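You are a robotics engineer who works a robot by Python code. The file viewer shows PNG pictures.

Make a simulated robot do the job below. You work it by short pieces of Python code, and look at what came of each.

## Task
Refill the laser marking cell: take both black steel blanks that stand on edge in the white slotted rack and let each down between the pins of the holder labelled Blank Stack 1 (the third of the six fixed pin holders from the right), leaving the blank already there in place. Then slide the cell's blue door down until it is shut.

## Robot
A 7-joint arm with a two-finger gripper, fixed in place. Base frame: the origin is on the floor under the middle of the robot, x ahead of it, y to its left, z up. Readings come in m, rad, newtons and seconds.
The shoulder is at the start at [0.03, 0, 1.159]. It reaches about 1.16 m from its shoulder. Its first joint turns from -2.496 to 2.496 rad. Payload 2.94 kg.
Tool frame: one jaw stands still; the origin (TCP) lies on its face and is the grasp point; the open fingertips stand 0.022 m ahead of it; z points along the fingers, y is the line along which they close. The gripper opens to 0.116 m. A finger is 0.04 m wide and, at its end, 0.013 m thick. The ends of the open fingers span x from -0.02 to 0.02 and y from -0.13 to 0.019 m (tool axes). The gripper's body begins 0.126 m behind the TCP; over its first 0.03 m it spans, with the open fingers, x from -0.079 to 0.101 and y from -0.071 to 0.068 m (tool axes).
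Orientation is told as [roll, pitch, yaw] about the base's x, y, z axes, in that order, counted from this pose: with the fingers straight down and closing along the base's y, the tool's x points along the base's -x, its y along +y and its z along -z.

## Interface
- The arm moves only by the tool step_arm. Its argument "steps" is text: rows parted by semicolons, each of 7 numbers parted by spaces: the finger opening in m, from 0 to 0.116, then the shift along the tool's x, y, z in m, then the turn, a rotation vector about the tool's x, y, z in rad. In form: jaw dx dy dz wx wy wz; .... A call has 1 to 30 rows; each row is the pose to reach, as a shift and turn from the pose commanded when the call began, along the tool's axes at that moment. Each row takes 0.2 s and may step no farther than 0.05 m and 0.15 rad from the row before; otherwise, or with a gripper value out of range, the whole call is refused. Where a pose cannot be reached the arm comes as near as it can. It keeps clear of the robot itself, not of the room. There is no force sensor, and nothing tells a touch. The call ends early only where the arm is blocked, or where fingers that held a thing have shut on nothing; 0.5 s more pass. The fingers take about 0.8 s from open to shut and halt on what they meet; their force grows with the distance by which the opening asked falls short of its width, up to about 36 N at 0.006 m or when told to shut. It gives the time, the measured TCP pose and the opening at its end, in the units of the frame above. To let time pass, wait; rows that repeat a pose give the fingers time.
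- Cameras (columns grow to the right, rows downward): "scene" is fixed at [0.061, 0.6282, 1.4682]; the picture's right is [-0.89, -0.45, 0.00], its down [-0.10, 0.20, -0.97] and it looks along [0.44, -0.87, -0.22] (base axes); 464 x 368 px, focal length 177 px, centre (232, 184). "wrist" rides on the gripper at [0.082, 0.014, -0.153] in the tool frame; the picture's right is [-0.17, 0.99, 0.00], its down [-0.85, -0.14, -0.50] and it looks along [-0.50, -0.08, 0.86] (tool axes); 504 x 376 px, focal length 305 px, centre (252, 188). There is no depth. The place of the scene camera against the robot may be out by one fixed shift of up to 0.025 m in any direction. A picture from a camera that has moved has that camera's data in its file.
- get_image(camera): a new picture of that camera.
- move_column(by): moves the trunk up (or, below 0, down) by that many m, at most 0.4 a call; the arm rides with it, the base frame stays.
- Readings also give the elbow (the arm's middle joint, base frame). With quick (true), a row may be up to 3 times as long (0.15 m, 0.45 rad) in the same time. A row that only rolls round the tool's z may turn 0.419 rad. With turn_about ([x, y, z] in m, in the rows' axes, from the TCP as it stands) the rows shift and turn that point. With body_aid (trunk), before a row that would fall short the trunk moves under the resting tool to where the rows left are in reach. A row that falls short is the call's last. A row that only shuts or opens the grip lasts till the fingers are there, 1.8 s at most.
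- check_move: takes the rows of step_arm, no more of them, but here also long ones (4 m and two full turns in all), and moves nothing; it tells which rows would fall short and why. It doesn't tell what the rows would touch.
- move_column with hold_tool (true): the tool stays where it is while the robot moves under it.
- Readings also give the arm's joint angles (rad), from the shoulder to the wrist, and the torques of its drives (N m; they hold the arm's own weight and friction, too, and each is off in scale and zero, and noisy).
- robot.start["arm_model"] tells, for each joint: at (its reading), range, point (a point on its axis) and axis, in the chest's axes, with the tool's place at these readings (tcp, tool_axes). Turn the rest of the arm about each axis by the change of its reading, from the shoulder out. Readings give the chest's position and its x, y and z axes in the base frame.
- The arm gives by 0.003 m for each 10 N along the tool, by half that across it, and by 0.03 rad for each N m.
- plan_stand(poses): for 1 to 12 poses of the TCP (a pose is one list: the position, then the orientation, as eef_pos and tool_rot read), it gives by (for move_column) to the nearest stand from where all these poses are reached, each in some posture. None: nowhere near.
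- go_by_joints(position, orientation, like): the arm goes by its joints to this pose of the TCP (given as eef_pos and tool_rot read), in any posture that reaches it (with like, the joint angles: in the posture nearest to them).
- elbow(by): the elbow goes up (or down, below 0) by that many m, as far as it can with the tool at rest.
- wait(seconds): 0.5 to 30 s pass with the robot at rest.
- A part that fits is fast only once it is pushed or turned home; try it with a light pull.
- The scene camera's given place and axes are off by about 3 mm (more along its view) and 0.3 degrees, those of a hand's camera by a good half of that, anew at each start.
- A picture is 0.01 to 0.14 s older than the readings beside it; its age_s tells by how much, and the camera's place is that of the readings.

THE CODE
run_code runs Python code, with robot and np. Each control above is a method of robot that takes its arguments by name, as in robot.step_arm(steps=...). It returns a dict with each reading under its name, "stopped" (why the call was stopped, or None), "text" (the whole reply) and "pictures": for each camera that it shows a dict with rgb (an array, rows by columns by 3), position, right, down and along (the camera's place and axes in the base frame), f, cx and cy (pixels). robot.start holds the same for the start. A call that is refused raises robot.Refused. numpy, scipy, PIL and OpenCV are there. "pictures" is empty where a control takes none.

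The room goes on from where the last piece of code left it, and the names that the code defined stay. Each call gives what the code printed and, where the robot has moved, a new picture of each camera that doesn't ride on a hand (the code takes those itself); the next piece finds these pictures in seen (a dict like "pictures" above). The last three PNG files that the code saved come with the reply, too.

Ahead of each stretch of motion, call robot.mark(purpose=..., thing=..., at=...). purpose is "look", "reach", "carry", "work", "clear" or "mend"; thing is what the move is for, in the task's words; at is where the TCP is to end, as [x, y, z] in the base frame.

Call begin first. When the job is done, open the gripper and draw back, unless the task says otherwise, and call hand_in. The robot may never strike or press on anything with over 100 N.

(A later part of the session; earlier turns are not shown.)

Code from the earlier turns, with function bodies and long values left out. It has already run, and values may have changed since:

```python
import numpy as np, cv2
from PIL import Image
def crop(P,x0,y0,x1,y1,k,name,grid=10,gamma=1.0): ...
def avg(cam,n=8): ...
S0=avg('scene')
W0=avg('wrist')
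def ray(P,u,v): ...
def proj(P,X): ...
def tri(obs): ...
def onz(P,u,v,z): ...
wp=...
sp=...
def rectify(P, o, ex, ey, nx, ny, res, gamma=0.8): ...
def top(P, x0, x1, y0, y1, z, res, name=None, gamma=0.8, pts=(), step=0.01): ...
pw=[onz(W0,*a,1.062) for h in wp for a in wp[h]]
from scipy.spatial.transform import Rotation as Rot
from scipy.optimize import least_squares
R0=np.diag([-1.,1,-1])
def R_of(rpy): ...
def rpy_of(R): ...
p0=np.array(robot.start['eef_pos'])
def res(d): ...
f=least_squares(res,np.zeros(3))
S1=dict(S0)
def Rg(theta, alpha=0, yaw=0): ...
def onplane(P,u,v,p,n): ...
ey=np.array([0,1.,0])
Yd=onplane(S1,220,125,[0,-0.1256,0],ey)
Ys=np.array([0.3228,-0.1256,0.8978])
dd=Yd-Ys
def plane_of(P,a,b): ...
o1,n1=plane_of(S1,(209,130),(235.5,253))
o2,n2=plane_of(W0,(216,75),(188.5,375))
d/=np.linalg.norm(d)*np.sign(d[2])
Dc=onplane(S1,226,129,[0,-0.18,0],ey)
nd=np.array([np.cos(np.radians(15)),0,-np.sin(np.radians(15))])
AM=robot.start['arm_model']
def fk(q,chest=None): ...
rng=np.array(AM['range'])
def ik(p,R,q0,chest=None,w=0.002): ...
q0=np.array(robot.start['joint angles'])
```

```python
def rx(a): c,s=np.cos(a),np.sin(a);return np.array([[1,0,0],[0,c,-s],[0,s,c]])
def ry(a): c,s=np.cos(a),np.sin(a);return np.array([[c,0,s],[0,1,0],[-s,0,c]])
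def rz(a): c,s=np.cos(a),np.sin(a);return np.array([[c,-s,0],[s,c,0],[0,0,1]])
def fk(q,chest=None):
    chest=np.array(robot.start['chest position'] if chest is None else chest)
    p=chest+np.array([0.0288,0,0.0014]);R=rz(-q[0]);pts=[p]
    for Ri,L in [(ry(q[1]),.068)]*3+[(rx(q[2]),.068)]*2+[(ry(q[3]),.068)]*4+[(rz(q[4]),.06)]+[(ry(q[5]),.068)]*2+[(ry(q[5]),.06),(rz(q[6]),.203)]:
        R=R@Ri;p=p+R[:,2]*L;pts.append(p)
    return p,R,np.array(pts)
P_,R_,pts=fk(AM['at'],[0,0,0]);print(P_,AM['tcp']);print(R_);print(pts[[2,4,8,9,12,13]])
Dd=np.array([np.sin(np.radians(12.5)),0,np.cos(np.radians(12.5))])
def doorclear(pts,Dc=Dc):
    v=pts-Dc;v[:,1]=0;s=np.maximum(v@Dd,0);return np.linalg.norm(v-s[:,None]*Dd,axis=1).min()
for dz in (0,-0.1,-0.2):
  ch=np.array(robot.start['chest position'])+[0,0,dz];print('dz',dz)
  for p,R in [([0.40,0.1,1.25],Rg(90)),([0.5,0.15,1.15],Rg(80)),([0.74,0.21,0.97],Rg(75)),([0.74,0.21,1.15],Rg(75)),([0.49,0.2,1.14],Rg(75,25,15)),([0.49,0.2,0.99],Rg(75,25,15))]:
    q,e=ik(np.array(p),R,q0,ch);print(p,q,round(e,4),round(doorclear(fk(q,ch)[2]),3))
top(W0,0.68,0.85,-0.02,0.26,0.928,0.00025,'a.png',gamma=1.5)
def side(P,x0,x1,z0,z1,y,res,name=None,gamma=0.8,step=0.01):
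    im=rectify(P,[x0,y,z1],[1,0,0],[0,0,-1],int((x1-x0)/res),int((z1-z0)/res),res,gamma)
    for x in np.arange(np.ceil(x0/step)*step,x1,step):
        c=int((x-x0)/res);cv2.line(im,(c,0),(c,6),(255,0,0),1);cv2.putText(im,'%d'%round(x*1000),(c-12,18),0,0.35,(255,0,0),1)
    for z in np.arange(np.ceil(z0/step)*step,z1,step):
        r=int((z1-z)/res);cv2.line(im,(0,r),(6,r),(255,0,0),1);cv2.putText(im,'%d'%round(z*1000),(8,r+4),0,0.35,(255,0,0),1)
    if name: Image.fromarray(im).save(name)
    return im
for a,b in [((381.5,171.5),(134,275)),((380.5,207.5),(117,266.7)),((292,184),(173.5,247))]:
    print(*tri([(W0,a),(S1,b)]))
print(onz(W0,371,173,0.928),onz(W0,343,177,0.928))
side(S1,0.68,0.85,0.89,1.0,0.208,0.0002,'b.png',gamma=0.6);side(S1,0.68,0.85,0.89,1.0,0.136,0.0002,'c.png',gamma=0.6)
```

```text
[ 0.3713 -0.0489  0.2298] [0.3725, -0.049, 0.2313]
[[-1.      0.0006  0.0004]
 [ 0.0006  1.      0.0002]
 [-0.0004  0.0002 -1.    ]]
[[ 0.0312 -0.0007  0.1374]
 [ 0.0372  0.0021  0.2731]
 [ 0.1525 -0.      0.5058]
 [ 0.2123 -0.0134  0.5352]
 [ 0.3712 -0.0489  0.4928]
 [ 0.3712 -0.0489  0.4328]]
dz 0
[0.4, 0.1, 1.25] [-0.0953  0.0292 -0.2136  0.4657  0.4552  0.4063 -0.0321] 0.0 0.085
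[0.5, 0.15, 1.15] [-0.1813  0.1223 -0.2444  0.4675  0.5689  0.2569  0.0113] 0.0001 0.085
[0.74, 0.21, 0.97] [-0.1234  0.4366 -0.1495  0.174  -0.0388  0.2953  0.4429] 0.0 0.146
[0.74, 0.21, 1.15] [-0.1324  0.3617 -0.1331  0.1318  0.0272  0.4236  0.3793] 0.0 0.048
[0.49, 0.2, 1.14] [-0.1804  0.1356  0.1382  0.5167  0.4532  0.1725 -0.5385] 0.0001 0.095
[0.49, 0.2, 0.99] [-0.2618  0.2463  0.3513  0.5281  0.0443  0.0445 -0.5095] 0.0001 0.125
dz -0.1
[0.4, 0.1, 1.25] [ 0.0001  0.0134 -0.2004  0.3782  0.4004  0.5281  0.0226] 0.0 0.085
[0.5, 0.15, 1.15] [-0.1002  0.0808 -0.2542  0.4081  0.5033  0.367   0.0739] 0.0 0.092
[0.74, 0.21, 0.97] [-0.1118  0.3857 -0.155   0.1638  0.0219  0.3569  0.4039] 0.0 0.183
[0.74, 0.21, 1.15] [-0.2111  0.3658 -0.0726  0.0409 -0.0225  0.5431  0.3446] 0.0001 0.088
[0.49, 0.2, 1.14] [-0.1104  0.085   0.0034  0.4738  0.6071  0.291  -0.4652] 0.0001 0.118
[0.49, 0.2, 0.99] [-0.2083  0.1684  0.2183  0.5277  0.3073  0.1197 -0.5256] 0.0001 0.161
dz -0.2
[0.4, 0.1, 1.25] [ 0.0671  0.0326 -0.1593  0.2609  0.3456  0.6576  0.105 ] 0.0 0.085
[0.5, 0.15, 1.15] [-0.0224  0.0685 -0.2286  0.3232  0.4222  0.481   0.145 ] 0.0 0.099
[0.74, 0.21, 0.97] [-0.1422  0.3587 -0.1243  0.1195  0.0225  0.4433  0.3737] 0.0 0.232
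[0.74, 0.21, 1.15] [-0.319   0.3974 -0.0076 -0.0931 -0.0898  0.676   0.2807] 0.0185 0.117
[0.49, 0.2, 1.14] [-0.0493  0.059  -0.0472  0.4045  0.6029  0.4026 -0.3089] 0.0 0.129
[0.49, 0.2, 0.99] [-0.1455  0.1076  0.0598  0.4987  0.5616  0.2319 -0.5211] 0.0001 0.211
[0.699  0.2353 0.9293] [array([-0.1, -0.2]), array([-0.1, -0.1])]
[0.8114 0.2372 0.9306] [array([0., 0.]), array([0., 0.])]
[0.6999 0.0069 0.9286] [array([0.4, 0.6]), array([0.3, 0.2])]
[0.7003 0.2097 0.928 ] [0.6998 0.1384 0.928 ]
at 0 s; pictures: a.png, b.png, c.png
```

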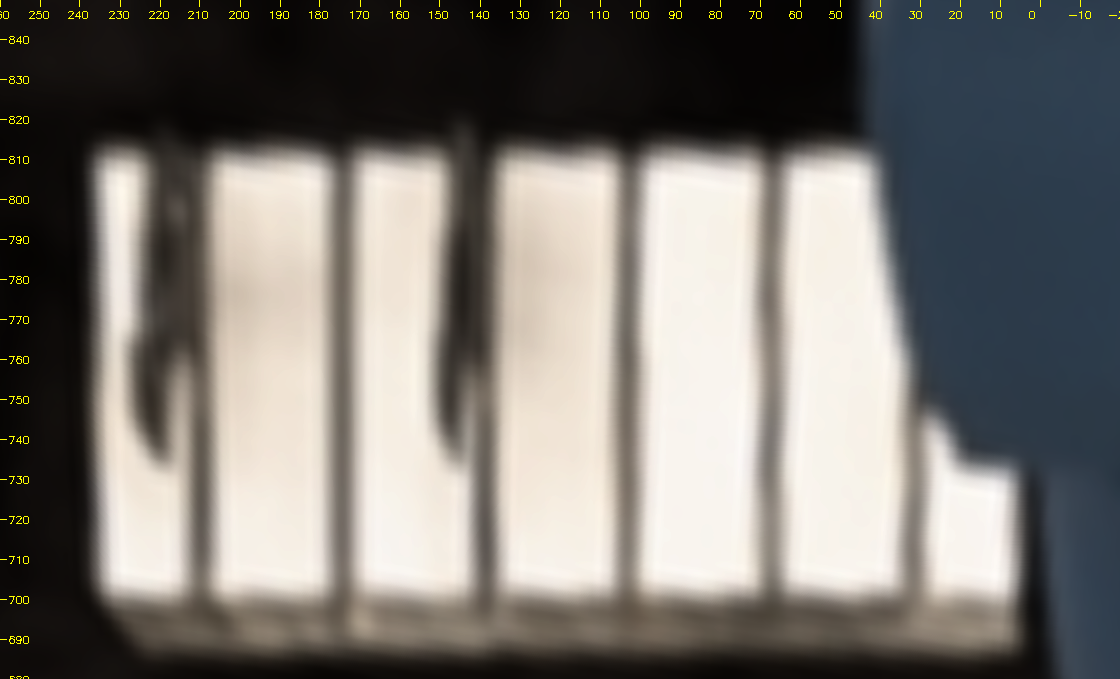

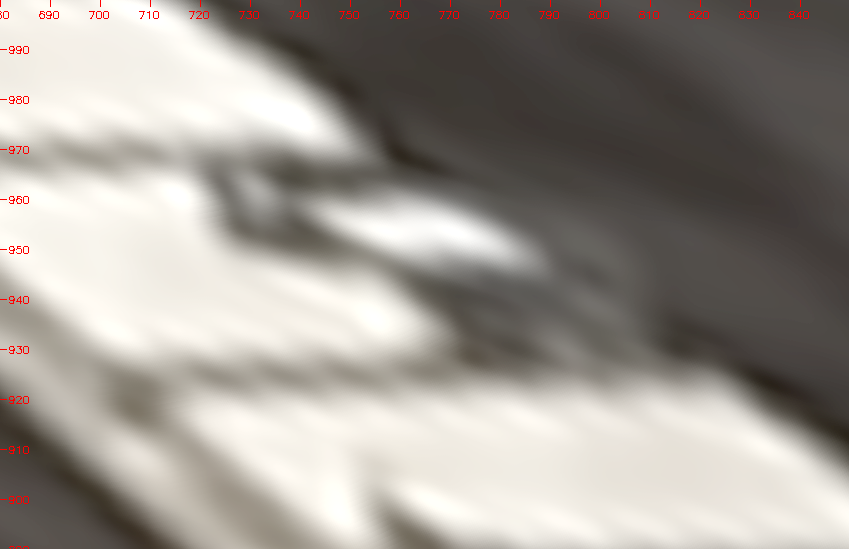

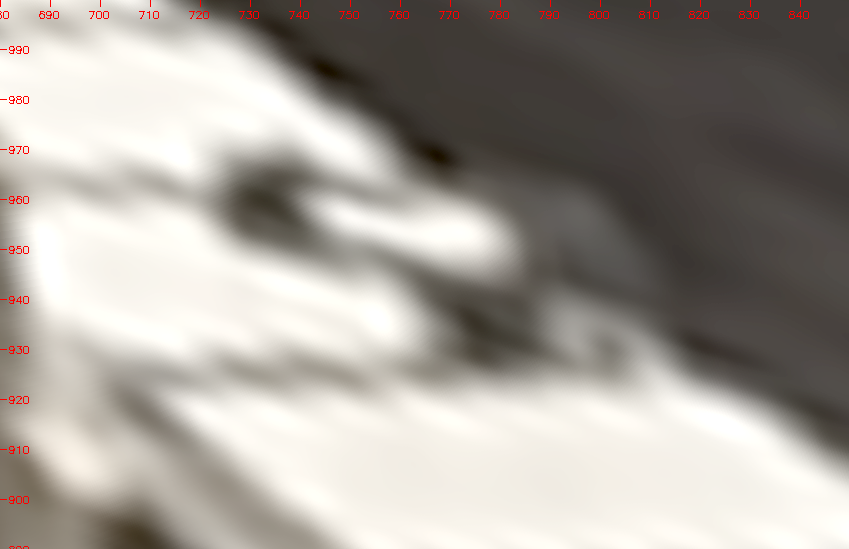

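```python
for nm,uv in [('box front lens',(204,92)),('box fl top',(209,76)),('box fl bot',(207.5,99)),('box back bot',(217,100)),('box back top',(217,76)),('body l',(222.5,109)),('body r',(246,110)),('body mid',(236,107)),('cam out',(259,94)),('cam low',(256,100)),('finger top l',(227.5,109)),('finger top r',(238.5,109)),('finger mid l',(226.7,129)),('finger mid r',(237.3,129)),('tip l',(228.6,147)),('tip r',(236,147))]:
    print(nm,[ (R0.T@(onplane(S1,*uv,p0+[0,y,0],ey)-p0)).round(3).tolist() for y in (-0.04,0,0.02,0.04,0.068)])
crop(S0,195,60,270,155,12,'a.png',gamma=0.6,grid=5)
crop(W0,0,120,380,376,3,'b.png',gamma=0.7,grid=20)
```

```text
box front lens [[-0.167, -0.04, -0.214], [-0.139, 0.0, -0.202], [-0.125, 0.02, -0.195], [-0.111, 0.04, -0.189], [-0.091, 0.068, -0.18]]
box fl top [[-0.138, -0.04, -0.274], [-0.112, 0.0, -0.258], [-0.099, 0.02, -0.25], [-0.086, 0.04, -0.242], [-0.067, 0.068, -0.231]]
box fl bot [[-0.149, -0.04, -0.184], [-0.122, 0.0, -0.173], [-0.109, 0.02, -0.167], [-0.095, 0.04, -0.162], [-0.077, 0.068, -0.155]]
box back bot [[-0.1, -0.04, -0.175], [-0.076, -0.0, -0.164], [-0.064, 0.02, -0.159], [-0.052, 0.04, -0.154], [-0.035, 0.068, -0.147]]
box back top [[-0.098, -0.04, -0.268], [-0.074, 0.0, -0.252], [-0.062, 0.02, -0.245], [-0.05, 0.04, -0.237], [-0.033, 0.068, -0.226]]
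body l [[-0.074, -0.04, -0.136], [-0.051, 0.0, -0.128], [-0.04, 0.02, -0.124], [-0.028, 0.04, -0.12], [-0.012, 0.068, -0.114]]
body r [[0.036, -0.04, -0.124], [0.052, 0.0, -0.116], [0.06, 0.02, -0.113], [0.069, 0.04, -0.109], [0.08, 0.068, -0.104]]
body mid [[-0.009, -0.04, -0.139], [0.01, 0.0, -0.131], [0.019, 0.02, -0.126], [0.029, 0.04, -0.122], [0.042, 0.068, -0.117]]
cam out [[0.088, -0.04, -0.177], [0.102, 0.0, -0.167], [0.109, 0.02, -0.162], [0.115, 0.04, -0.157], [0.125, 0.068, -0.149]]
cam low [[0.077, -0.04, -0.157], [0.091, 0.0, -0.148], [0.098, 0.02, -0.143], [0.105, 0.04, -0.139], [0.115, 0.068, -0.132]]
finger top l [[-0.049, -0.04, -0.134], [-0.028, 0.0, -0.126], [-0.017, 0.02, -0.122], [-0.007, 0.04, -0.118], [0.008, 0.068, -0.113]]
finger top r [[0.002, -0.04, -0.13], [0.021, 0.0, -0.122], [0.03, 0.02, -0.119], [0.039, 0.04, -0.115], [0.052, 0.068, -0.109]]
finger mid l [[-0.054, -0.04, -0.053], [-0.032, 0.0, -0.05], [-0.021, 0.02, -0.048], [-0.011, 0.04, -0.046], [0.005, 0.068, -0.044]]
finger mid r [[-0.003, -0.04, -0.051], [0.016, 0.0, -0.048], [0.025, 0.02, -0.046], [0.035, 0.04, -0.045], [0.048, 0.068, -0.042]]
tip l [[-0.045, -0.04, 0.024], [-0.024, 0.0, 0.023], [-0.013, 0.02, 0.022], [-0.002, 0.04, 0.022], [0.012, 0.068, 0.021]]
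tip r [[-0.008, -0.04, 0.023], [0.011, 0.0, 0.022], [0.02, 0.02, 0.022], [0.03, 0.04, 0.021], [0.043, 0.068, 0.021]]
at 0 s; pictures: a.png, b.png
```

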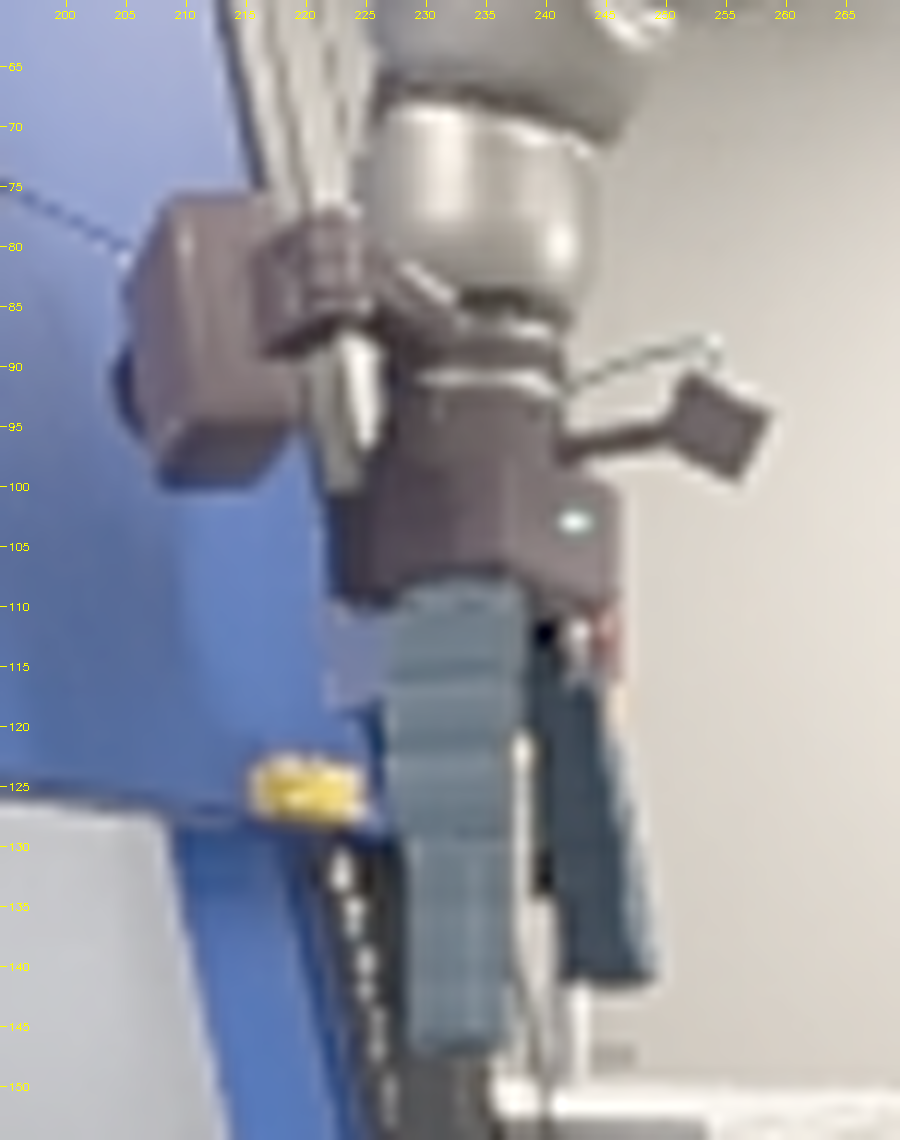

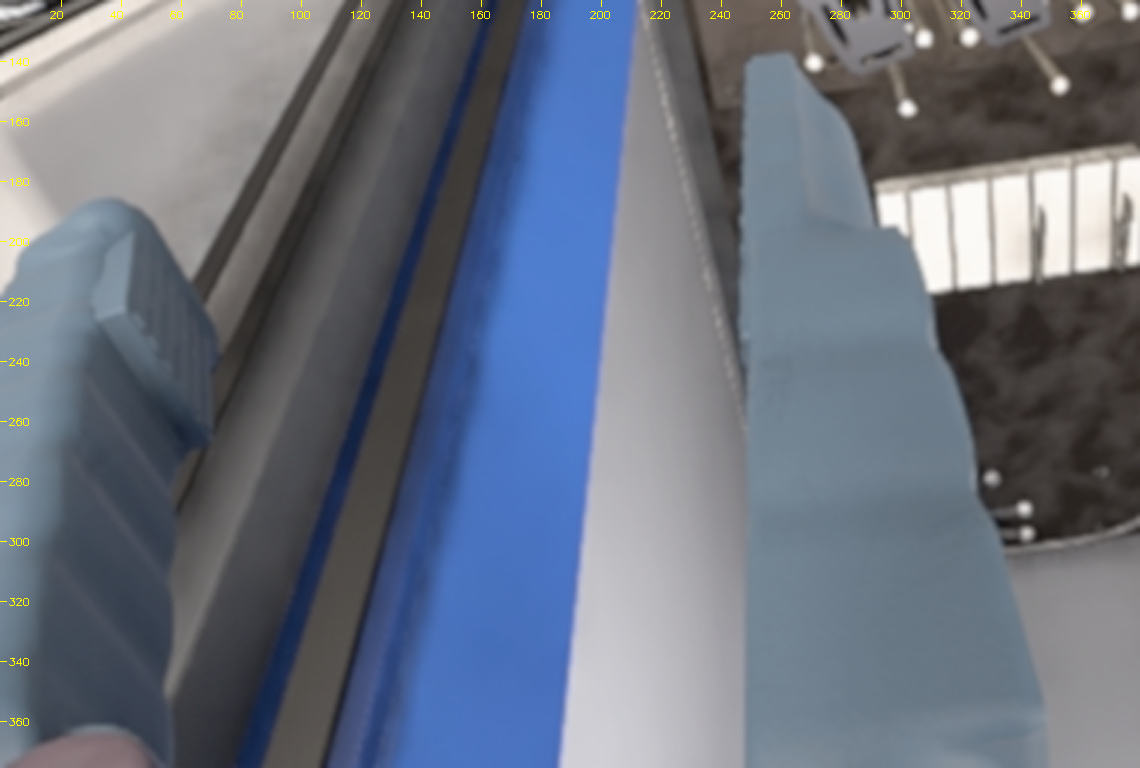

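```python
from scipy.spatial.transform import Slerp
from scipy.interpolate import PchipInterpolator
st={'p':np.array(robot.start['eef_pos']),'R':R_of(robot.start['tool_rot']),'jaw':0.116,'last':robot.start}
def show(r):
    st['last']=r
    pm=np.array(r['eef_pos']);Rm=R_of(r['tool_rot'])
    print('t',r['time'],'stopped',r['stopped'],'pos',pm,'err',(pm-st['p']).round(4),'rot err',Rot.from_matrix(Rm@st['R'].T).as_rotvec().round(4),'jaw',r['gripper_width'])
    print('  q',r['joint angles'],'tq',r['joint torques'],'chest',r['chest position'])
def rows_of(poses):
    out=[]
    for p,R,j in poses:
        d=st['R'].T@(np.array(p)-st['p']);w=Rot.from_matrix(st['R'].T@R).as_rotvec()
        out.append(' '.join('%.5f'%v for v in [j,*d,*w]))
    return '; '.join(out)
def path(wps,v=0.035,w=0.11,n=None,ease=True):
    wps=[(st['p'],st['R'],st['jaw'])]+[(np.array(p,float),R,j) for p,R,j in wps]
    s=[0]
    for a,b in zip(wps,wps[1:]):
        s.append(s[-1]+max(np.linalg.norm(b[0]-a[0])/v,Rot.from_matrix(a[1].T@b[1]).magnitude()/w,1e-3))
    s=np.array(s)
    X=PchipInterpolator(s,np.array([np.r_[p,Rot.from_matrix(st['R'].T@R).as_rotvec(),j] for p,R,j in wps]))
    if n is None: n=int(np.ceil(s[-1]*1.12))+(2 if ease else 0)
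    wt=np.ones(n)
    if ease and n>=4: wt[0]=wt[-1]=0.35;wt[1]=wt[-2]=0.8
    u=np.cumsum(wt)/wt.sum()*s[-1]
    return [(x[:3],st['R']@Rot.from_rotvec(x[3:6]).as_matrix(),float(np.clip(x[6],0,0.116))) for x in X(u)]
def run(poses,**kw):
    r=robot.step_arm(steps=rows_of(poses),**kw)
    st['p'],st['R'],st['jaw']=np.array(poses[-1][0]),poses[-1][1],poses[-1][2]
    show(r)
    if r['stopped']:
        print(r['text']);st['p']=np.array(r['eef_pos']);st['R']=R_of(r['tool_rot'])
    return r
def check(poses): print(robot.check_move(steps=rows_of(poses))['text'])
views=[]
def snap(name='w.png',k=2):
    P=avg('wrist',4);P['tcp']=np.array(st['last']['eef_pos']);P['R']=R_of(st['last']['tool_rot']);P['jaw']=st['last']['gripper_width'];views.append(P)
    if name: Image.fromarray(P['rgb']).resize((504*k,376*k),Image.LANCZOS).save(name)
    return P
W0['tcp']=p0;W0['R']=R0;views.append(W0)
robot.mark(purpose='reach',thing='first steel blank in the white rack',at=[0.73,0.21,0.97])
run(path([([0.32,0.02,1.385],Rg(90),0.03)]))
W1=snap('w1.png')
r=robot.move_column(by=-0.14);st['p']=st['p']+[0,0,-0.14];show(r)
W2=snap('w2.png')
```

```text
t 2.6 stopped None pos [0.3181 0.0202 1.3853] err [-0.0019  0.0002  0.0003] rot err [-0.002  0.     0.   ] jaw 0.0299
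  q [0.119, -0.073, -0.134, 0.426, 0.264, 0.553, -0.154] tq [0.56, -4.86, 1.42, -5.68, -0.09, -0.02, -0.02] chest [0.0003, 0.0001, 1.2443]
t 4.9 stopped None pos [0.3185 0.0196 1.2469] err [-0.0015 -0.0004  0.0019] rot err [-0.002  0.     0.   ] jaw 0.0299
  q [0.131, -0.073, -0.143, 0.424, 0.279, 0.555, -0.166] tq [0.71, -5.79, 1.84, -4.67, -0.13, -0.14, 0.0] chest [0.0016, -0.0006, 1.1038]
at 5 s; pictures: scene, w1.png, w2.png
```

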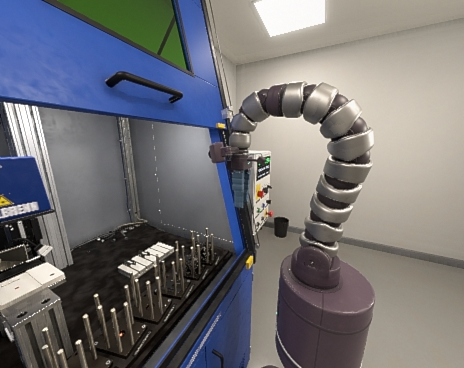

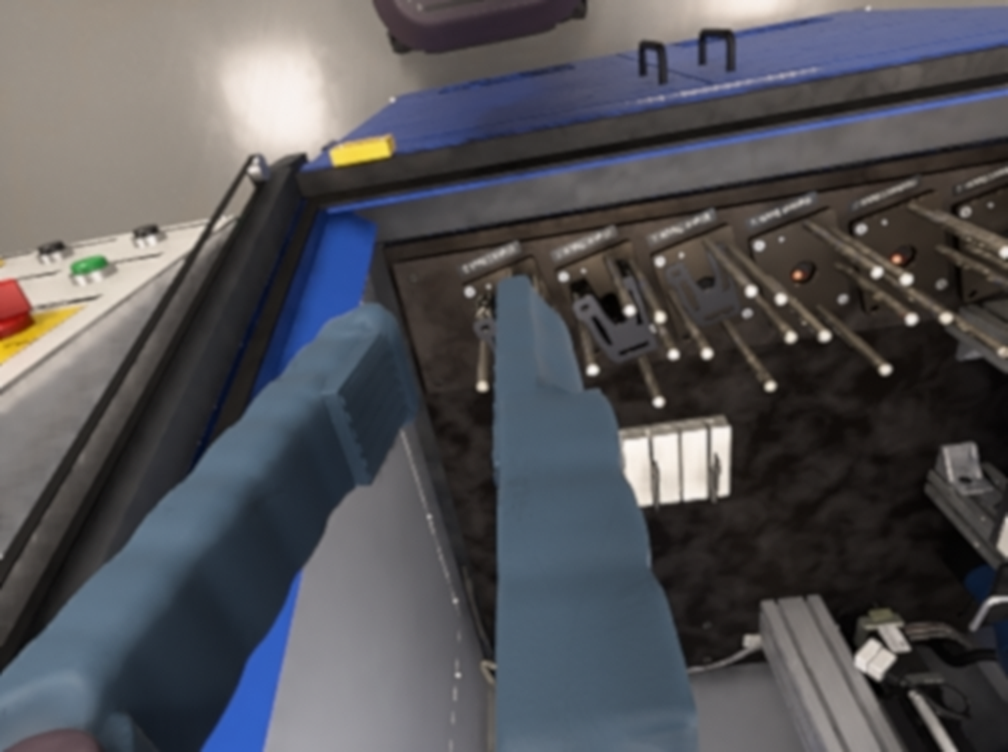

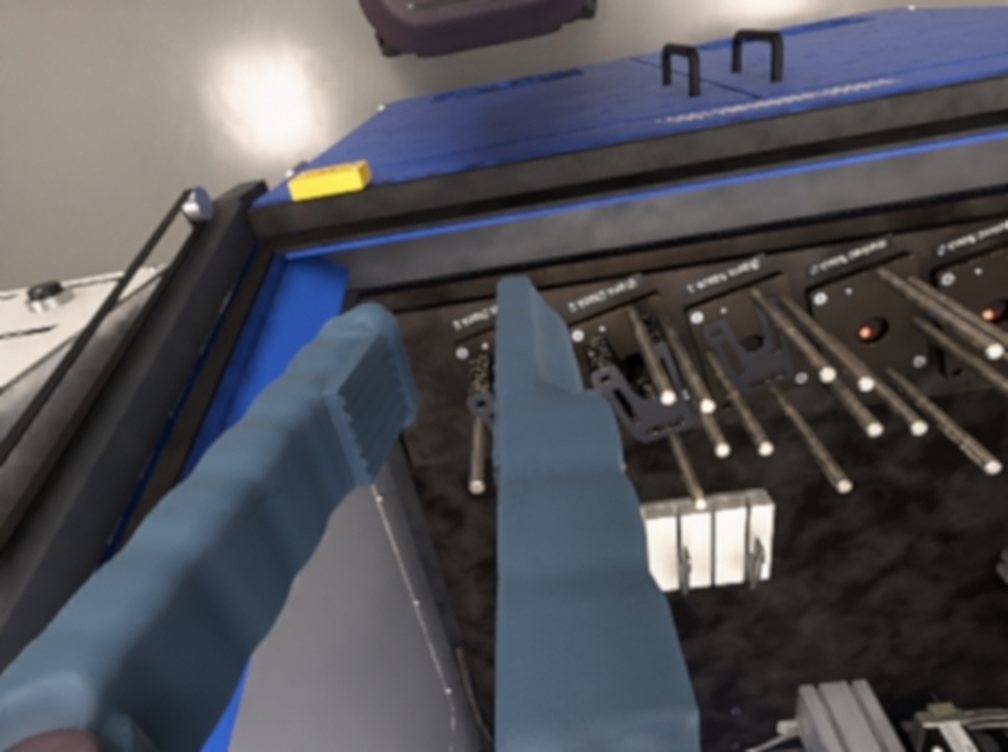

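```python
BOX=np.array([[x,y,z] for x in(-0.13,-0.06) for y in(-0.03,0.06) for z in(-0.15,-0.26)])
def sim(poses,verbose=True):
    q=np.array(st['last']['joint angles']);ch=st['last']['chest position'];o=[]
    for p,R,j in poses:
        q,e=ik(np.array(p),R,q,ch);o.append([doorclear(fk(q,ch)[2]),doorclear(p+BOX@R.T),e])
    o=np.array(o)
    if verbose: print('door clearance arm axis',o[:,0].min().round(3),'box',o[:,1].min().round(3),'ik err',o[:,2].max().round(4),'q',q)
    return o
ps=path([([0.44,0.10,1.15],Rg(90),0.03)]);o=sim(ps)
if o[:,0].min()>0.08 and o[:,1].min()>0.025:
    run(ps);W3=snap('w1.png')
    ps=path([([0.56,0.16,1.125],Rg(88),0.03)]);o=sim(ps)
    if o[:,0].min()>0.08:
        run(ps);W4=snap('w2.png')
```

```text
door clearance arm axis 0.095 box 0.043 ik err 0.0 q [-0.001   0.0539 -0.2163  0.3933  0.4327  0.469  -0.    ]
t 7.0 stopped None pos [0.4383 0.0984 1.1495] err [-0.0017 -0.0016 -0.0005] rot err [0.    0.005 0.   ] jaw 0.0299
  q [0.005, 0.049, -0.22, 0.396, 0.44, 0.471, -0.009] tq [0.01, -9.46, 3.13, -6.54, 0.04, 0.32, -0.02] chest [0.0008, 0.0003, 1.1024]
door clearance arm axis 0.058 box 0.128 ik err 0.0 q [ 0.0235  0.1817 -0.2264  0.2534  0.3763  0.501   0.2104]
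at 7 s; pictures: scene, w1.png
```

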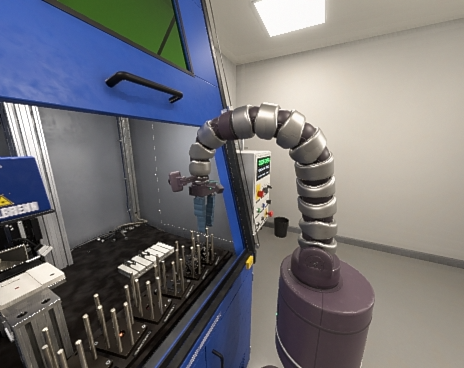

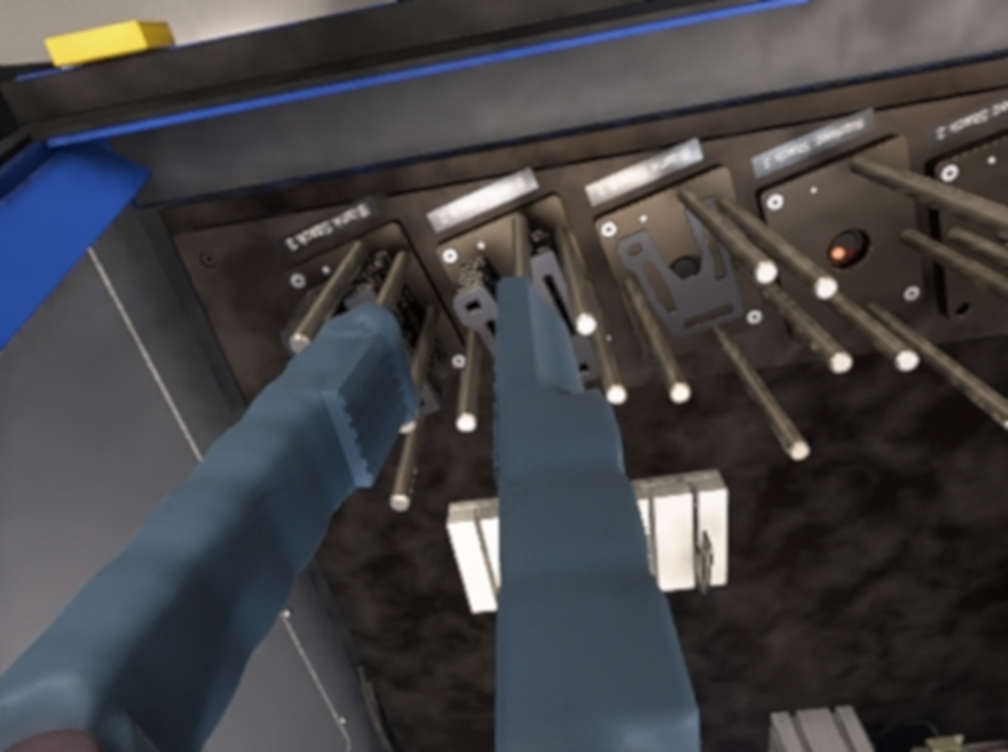

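```python
def blob(P,uv,rad):
    g=P['rgb'].astype(float).mean(2);u,v=uv
    for it in range(4):
        x0,x1,y0,y1=int(u-rad),int(u+rad+2),int(v-rad),int(v+rad+2)
        if x0<0 or y0<0 or x1>g.shape[1] or y1>g.shape[0]: return None
        s=g[y0:y1,x0:x1];J,I=np.mgrid[y0:y1,x0:x1]
        if s.max()<190: return None
        m=np.clip((s-150)/40,0,1)*((I-u)**2+(J-v)**2<=rad**2)
        if m.sum()<2: return None
        u,v=(m*I).sum()/m.sum(),(m*J).sum()/m.sum()
    return np.array([u,v]),np.sqrt(m.sum()/np.pi)
PIN={};OBS={}
for h in wp:
    for k,(a,b) in enumerate(zip(wp[h],sp[h])):
        X=tri([(W0,a),(S1,b)])[0];obs=[];rr=[]
        for i,P in enumerate(views):
            d=(X-P['position'])@P['along'];uv=proj(P,X);bl=blob(P,uv,0.005*305/d+2.5)
            if bl is not None and np.linalg.norm(bl[0]-uv)<6: obs.append((P,bl[0]));rr.append(round(bl[1]*d/305,4));OBS[(h,k,i)]=bl[0]
        if len(obs)>=3:
            X2,e=tri(obs);PIN['ABCDE'[k]+str(h)]=X2;print('ABCDE'[k],h,X,X2,[x.tolist() for x in e],rr)
top(W3,0.44,0.58,0.12,0.27,0.928,0.000125,'a.png',pts=list(PIN.values()),gamma=0.7)
S3=avg('scene');S3['position']=S1['position']
crop(S3,160,100,300,240,8,'b.png',gamma=0.7)
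im=W2['rgb'][100:180,215:504][::-1,::-1];Image.fromarray(im).resize((289*4,80*4),Image.LANCZOS).save('c.png')
```

```text
A 1 [ 0.5146 -0.0323  1.064 ] [ 0.5171 -0.0329  1.0585] [[-0.2, 0.1], [-0.1, -0.5], [0.4, 0.4]] [np.float64(0.0045), np.float64(0.0037), np.float64(0.0024)]
A 2 [0.5146 0.0685 1.0628] [0.5148 0.0687 1.0638] [[0.1, 0.2], [0.1, 0.2], [-0.5, -0.6]] [np.float64(0.0048), np.float64(0.0043), np.float64(0.004)]
B 2 [0.5577 0.1258 1.0634] [0.5514 0.1217 1.076 ] [[0.1, -0.2], [-0.7, 0.7], [0.9, -0.6]] [np.float64(0.0043), np.float64(0.004), np.float64(0.007)]
C 2 [0.461  0.1056 1.064 ] [0.4616 0.1047 1.0628] [[-0.4, 0.2], [-0.2, -0.3], [0.8, 0.2]] [np.float64(0.0044), np.float64(0.004), np.float64(0.0042)]
D 2 [0.473  0.1307 1.0635] [0.4739 0.1303 1.0609] [[-0.4, 0.3], [0.0, 0.1], [0.7, 0.2], [-0.4, -1.1]] [np.float64(0.0046), np.float64(0.0041), np.float64(0.0041), np.float64(0.0041)]
E 2 [0.5102 0.14   1.0642] [0.5119 0.1406 1.0612] [[-0.3, 0.3], [-0.1, 0.1], [0.9, 0.4], [-0.4, -1.1]] [np.float64(0.0045), np.float64(0.0039), np.float64(0.004), np.float64(0.004)]
A 3 [0.5141 0.1697 1.0647] [0.5155 0.1698 1.0616] [[-0.3, 0.3], [-0.1, 0.1], [0.9, 0.4], [-0.5, -1.1]] [np.float64(0.0044), np.float64(0.0042), np.float64(0.0039), np.float64(0.0039)]
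B 3 [0.5572 0.2266 1.0627] [0.5593 0.2269 1.0612] [[-0.4, 0.3], [0.0, -0.1], [1.0, 0.7], [-0.7, -1.1]] [np.float64(0.004), np.float64(0.0036), np.float64(0.0035), np.float64(0.0036)]
C 3 [0.4607 0.2055 1.0646] [0.4631 0.2072 1.059 ] [[-0.5, 0.5], [0.1, 0.1], [1.1, 0.1], [-0.8, -1.1]] [np.float64(0.0044), np.float64(0.0043), np.float64(0.0041), np.float64(0.0041)]
D 3 [0.4722 0.2316 1.064 ] [0.4739 0.2323 1.0601] [[-1.0, 0.5], [0.3, 0.1], [1.4, 0.2], [-0.6, -1.1]] [np.float64(0.0048), np.float64(0.0043), np.float64(0.0042), np.float64(0.0041)]
E 3 [0.51   0.2418 1.0631] [0.5121 0.2423 1.0601] [[-0.4, 0.4], [-0.1, 0.1], [1.2, 0.3], [-0.6, -1.2]] [np.float64(0.0043), np.float64(0.0041), np.float64(0.004), np.float64(0.004)]
A 4 [0.5143 0.2703 1.0646] [0.5166 0.2722 1.0589] [[-0.4, 0.2], [0.0, 0.3], [1.2, 0.3], [-0.9, -1.2]] [np.float64(0.0043), np.float64(0.0042), np.float64(0.0041), np.float64(0.0041)]
at 7 s; pictures: a.png, b.png, c.png
```

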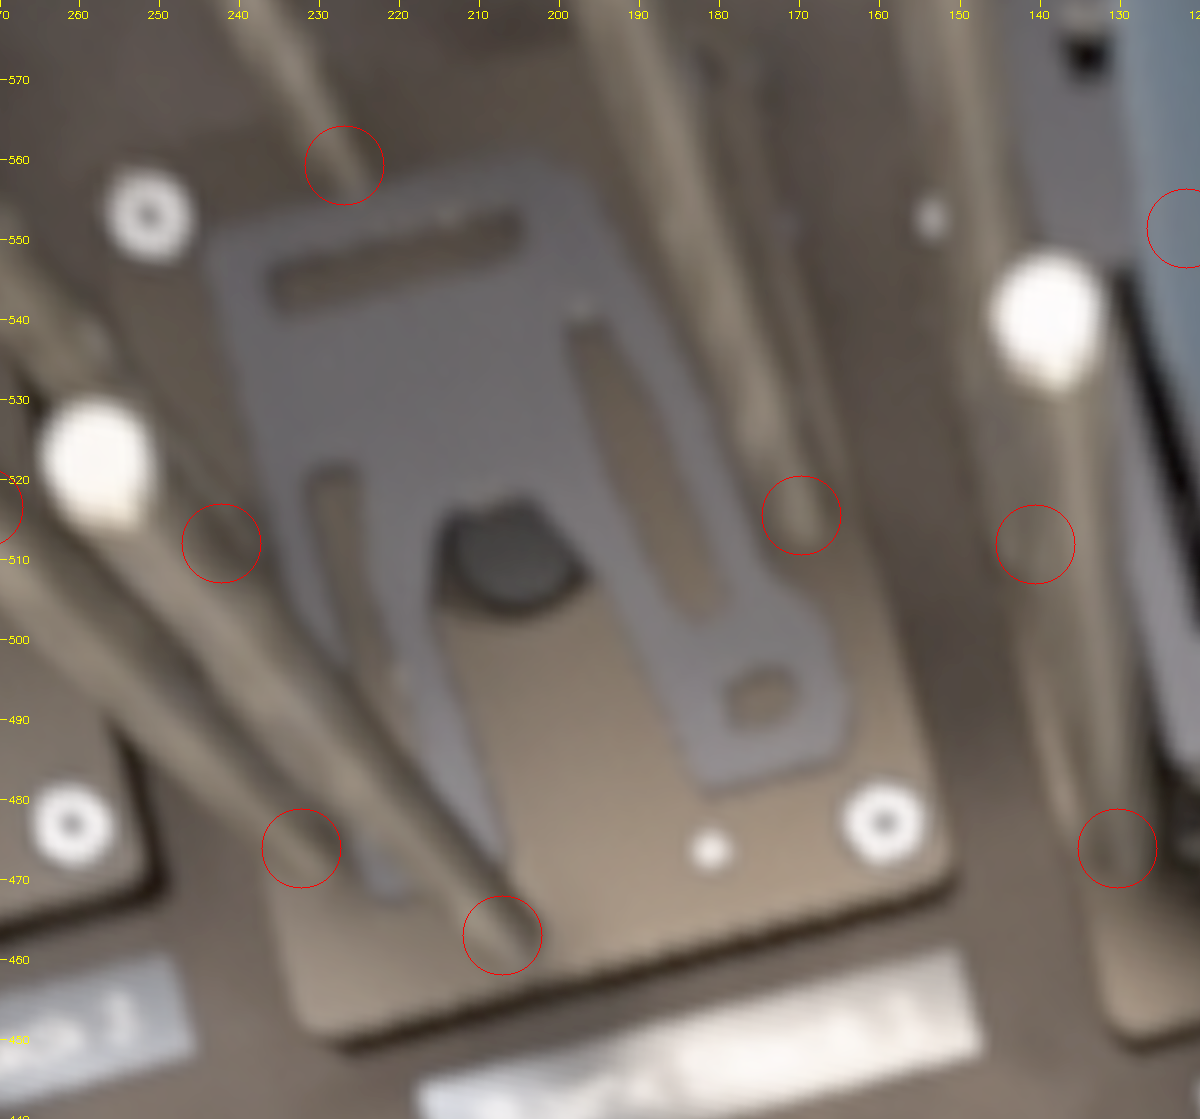

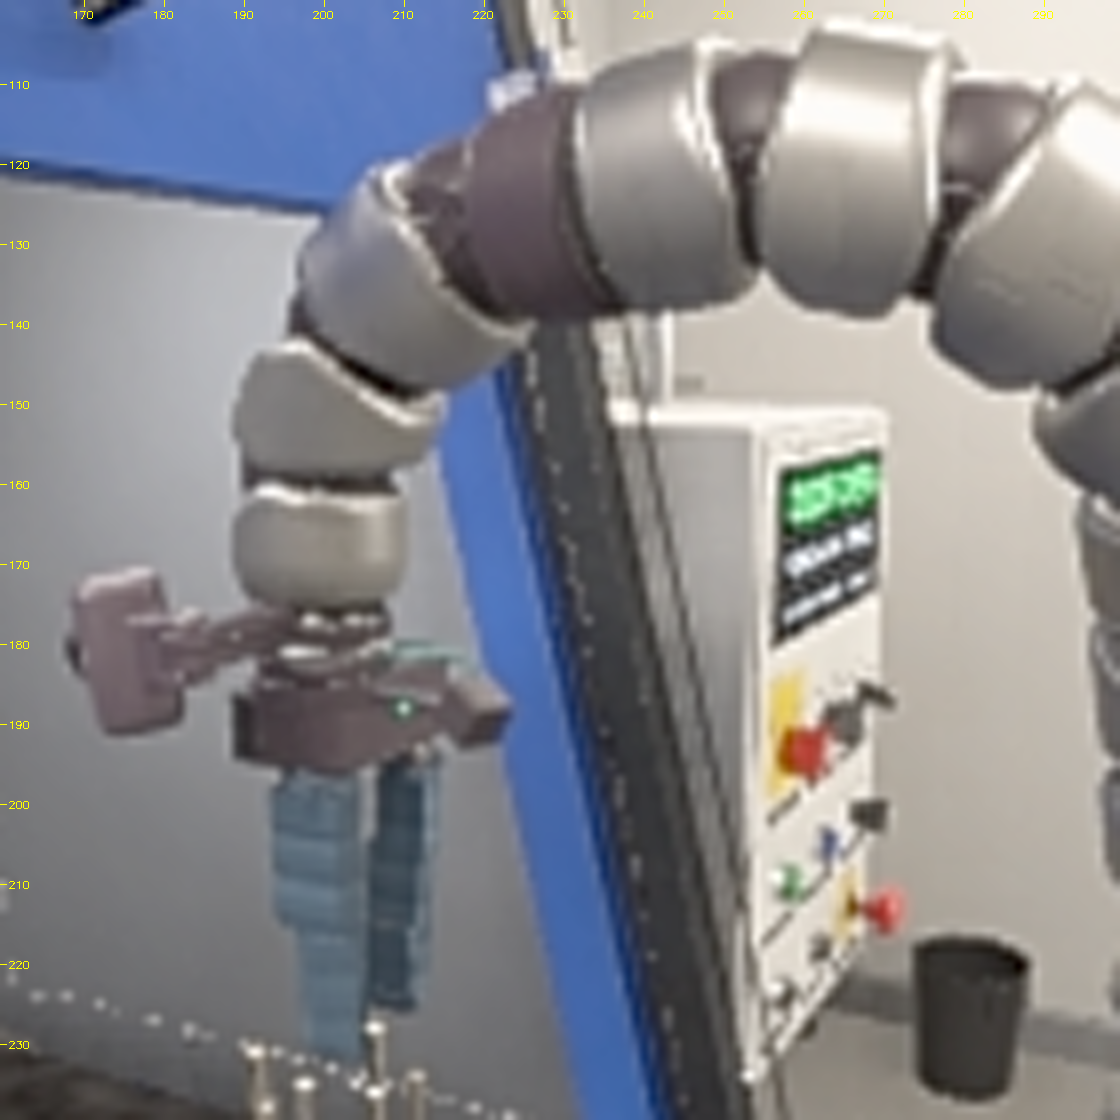

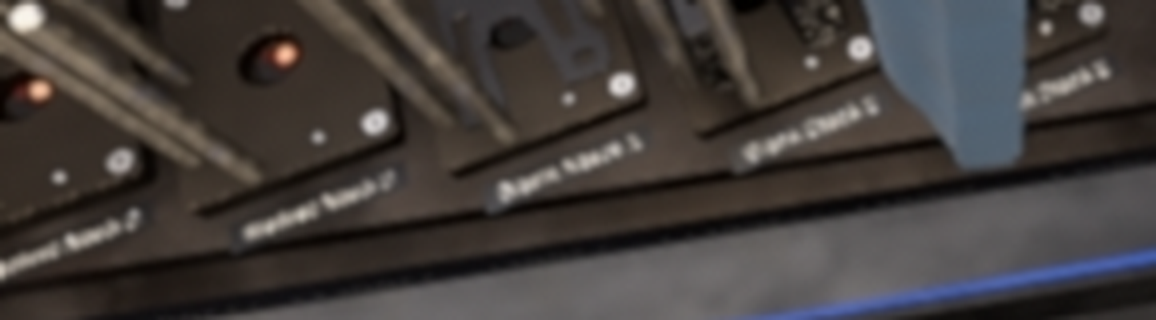

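```python
def toolcam(P):
    Q=dict(P);R=P['R'];Q['position']=R.T@(P['position']-P['tcp'])
    for k in('right','down','along'):Q[k]=R.T@P[k]
    return Q
T0=toolcam(W0);T3=toolcam(W3);print({k:T3[k] for k in('position','right','down','along')});print({k:T0[k] for k in('position','right','down','along')})
def prof(T,x,name):
    res=0.0002;im=rectify(T,[x,-0.15,0.04],[0,1,0],[0,0,-1],1000,900,res,0.6)
    for y in np.arange(-0.14,0.05,0.01):
        c=int((y+0.15)/res);cv2.line(im,(c,0),(c,900),(255,255,0) if abs(y)<1e-6 else (120,120,60),1);cv2.putText(im,'%d'%round(y*1000),(c-12,18),0,0.35,(255,0,0),1)
    for z in np.arange(-0.13,0.04,0.01):
        r=int((0.04-z)/res);cv2.line(im,(0,r),(1000,r),(255,255,0) if abs(z)<1e-6 else (120,120,60),1);cv2.putText(im,'%d'%round(z*1000),(8,r+4),0,0.35,(255,0,0),1)
    Image.fromarray(im).save(name)
prof(T0,0.017,'a.png');prof(toolcam(W1),0.017,'b.png')
crop(W1,130,125,330,275,6,'c.png',gamma=0.6)
```

```text
{'position': array([ 0.0828,  0.0166, -0.1538]), 'right': array([-0.1657,  0.9862,  0.0034]), 'down': array([-0.8511, -0.1413, -0.5057]), 'along': array([-0.4982, -0.0867,  0.8627])}
{'position': array([ 0.0828,  0.0156, -0.1511]), 'right': array([-0.1684,  0.9858, -0.0019]), 'down': array([-0.853 , -0.1466, -0.5009]), 'along': array([-0.494 , -0.0827,  0.8655])}
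at 7 s; pictures: a.png, b.png, c.png
```

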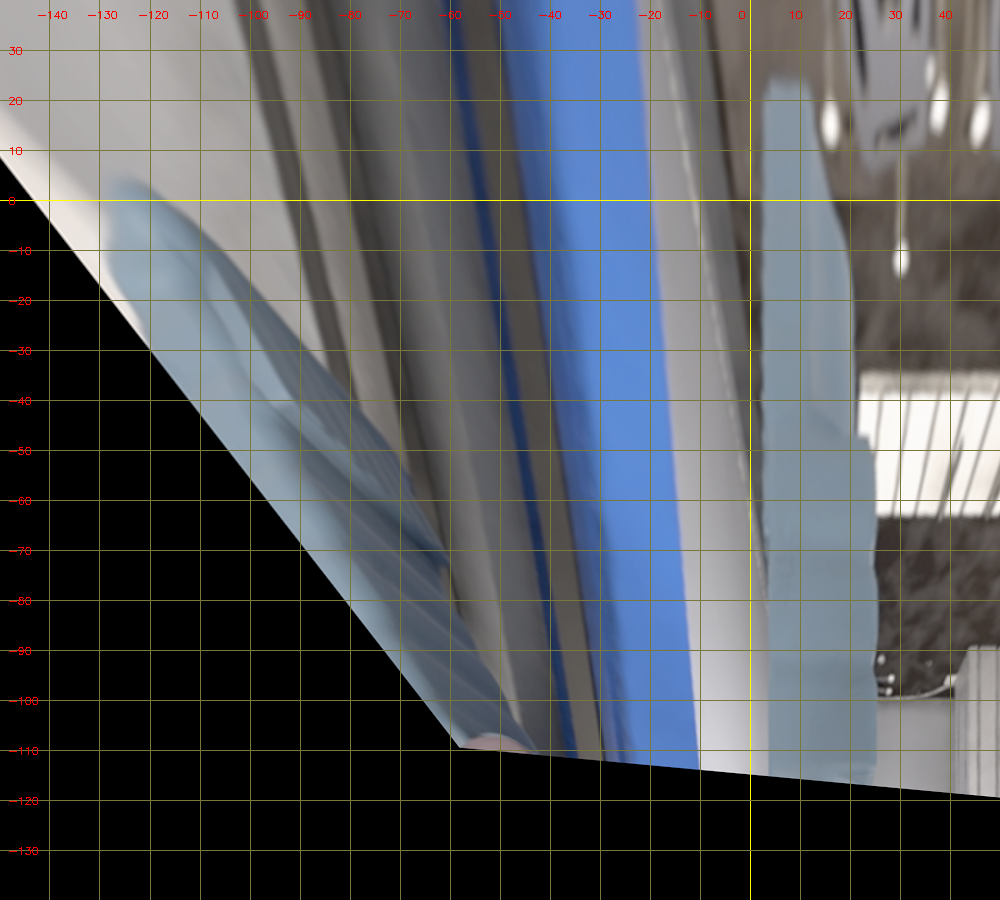

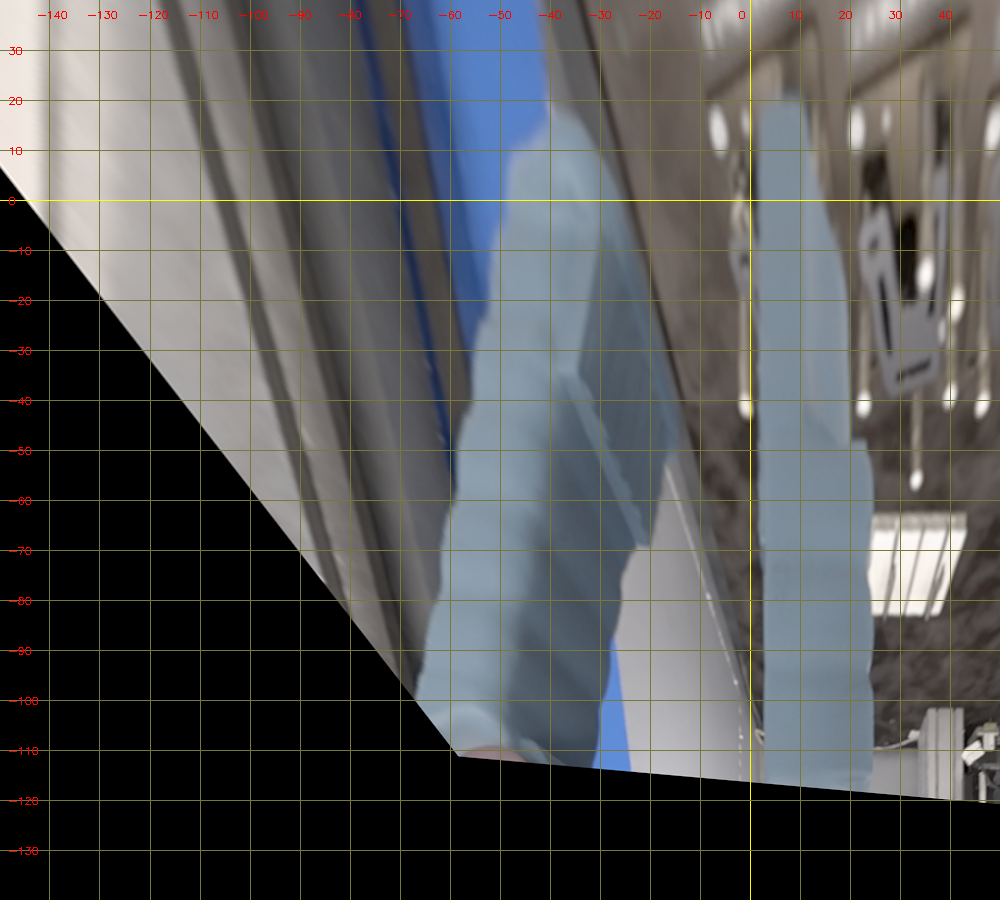

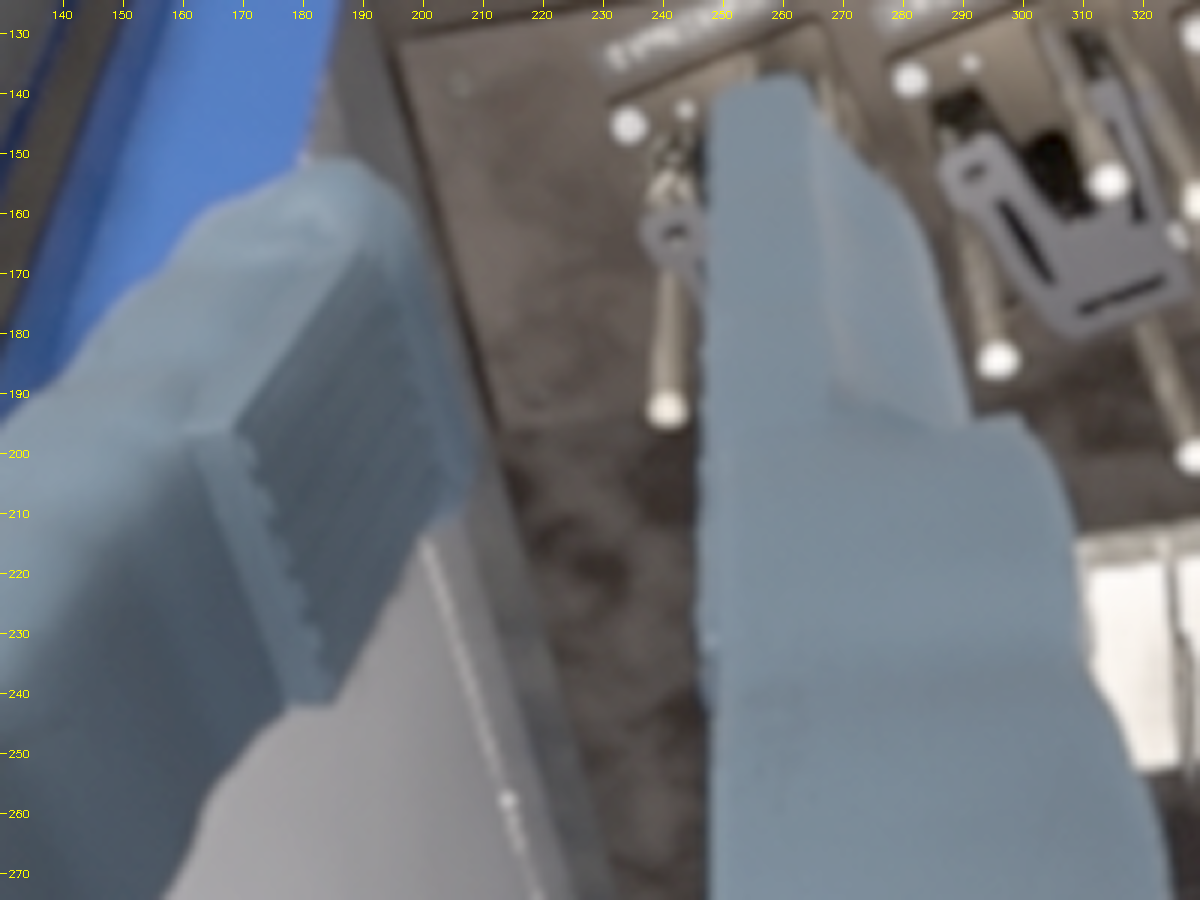

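```python
def Re(eps,lam):
    # end grip: fixed jaw at far (+x) end, hand leaning to +y (elevation eps) and to the robot by lam
    Rb=np.array([[0,1,0],[1,0,0],[0,0,-1.]]).T   # columns x=+y, y=+x, z=-z
    return rx(-np.radians(90-eps))@ry(-np.radians(lam))@Rb
def best_ik(p,R,dzs=(-0.3,-0.2,-0.14,-0.05,0.05)):
    out=[]
    for dz in dzs:
        ch=np.array([0,0,1.2443+dz]);b=None
        for qs in ([-0.4,0.4,-0.1,0.1,-0.7,0.5,1.5],[-0.4,0.4,-0.1,0.1,-0.7,0.5,-1.5]):
            q,e=ik(np.array(p),R,np.array(qs),ch,w=0.0005)
            if b is None or e<b[0]: b=(e,dz,q)
        out.append(b)
    return out
print(Re(50,15))
for y in (0.21,0.138):
  for x in (0.80,0.76):
    for lam in (10,20,30):
      print(y,x,lam,[(eps,[round(b[0],3) for b in best_ik([x,y,0.96],Re(eps,lam),(-0.2,-0.1,0))]) for eps in (90,60,45,30)].__repr__().replace('np.float64',''))
crop(S0,0,140,120,368,5,'a.png',gamma=0.7)
```

```text
[[ 0.      0.9659  0.2588]
 [ 0.766   0.1664 -0.6209]
 [-0.6428  0.1983 -0.7399]]
0.21 0.8 10 [(90, [(0.026), (0.015), (0.013)]), (60, [(0.06), (0.052), (0.054)]), (45, [(0.077), (0.074), (0.079)]), (30, [(0.094), (0.095), (0.106)])]
0.21 0.8 20 [(90, [(0.0), (0.0), (0.0)]), (60, [(0.024), (0.018), (0.021)]), (45, [(0.042), (0.039), (0.047)]), (30, [(0.058), (0.061), (0.073)])]
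0.21 0.8 30 [(90, [(0.0), (0.0), (0.0)]), (60, [(0.0), (0.0), (0.0)]), (45, [(0.006), (0.005), (0.015)]), (30, [(0.021), (0.026), (0.041)])]
0.21 0.76 10 [(90, [(0.0), (0.0), (0.0)]), (60, [(0.036), (0.028), (0.029)]), (45, [(0.054), (0.05), (0.056)]), (30, [(0.071), (0.073), (0.083)])]
0.21 0.76 20 [(90, [(0.0), (0.0), (0.0)]), (60, [(0.0), (0.0), (0.0)]), (45, [(0.018), (0.016), (0.023)]), (30, [(0.035), (0.038), (0.051)])]
0.21 0.76 30 [(90, [(0.0), (0.0), (0.0)]), (60, [(0.0), (0.0), (0.0)]), (45, [(0.0), (0.0), (0.0)]), (30, [(0.0), (0.004), (0.02)])]
0.138 0.8 10 [(90, [(0.014), (0.003), (0.001)]), (60, [(0.039), (0.031), (0.033)]), (45, [(0.053), (0.05), (0.056)]), (30, [(0.067), (0.069), (0.08)])]
0.138 0.8 20 [(90, [(0.0), (0.0), (0.0)]), (60, [(0.003), (0.0), (0.0)]), (45, [(0.017), (0.015), (0.022)]), (30, [(0.03), (0.034), (0.047)])]
0.138 0.8 30 [(90, [(0.0), (0.0), (0.0)]), (60, [(0.0), (0.0), (0.0)]), (45, [(0.0), (0.0), (0.0)]), (30, [(0.0), (0.0), (0.015)])]
0.138 0.76 10 [(90, [(0.0), (0.0), (0.0)]), (60, [(0.014), (0.006), (0.008)]), (45, [(0.029), (0.025), (0.031)]), (30, [(0.043), (0.045), (0.057)])]
0.138 0.76 20 [(90, [(0.0), (0.0), (0.0)]), (60, [(0.0), (0.0), (0.0)]), (45, [(0.0), (0.0), (0.0)]), (30, [(0.007), (0.01), (0.024)])]
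0.138 0.76 30 [(90, [(0.0), (0.0), (0.0)]), (60, [(0.0), (0.0), (0.0)]), (45, [(0.0), (0.0), (0.0)]), (30, [(0.0), (0.0), (0.0)])]
at 7 s; pictures: a.png
```

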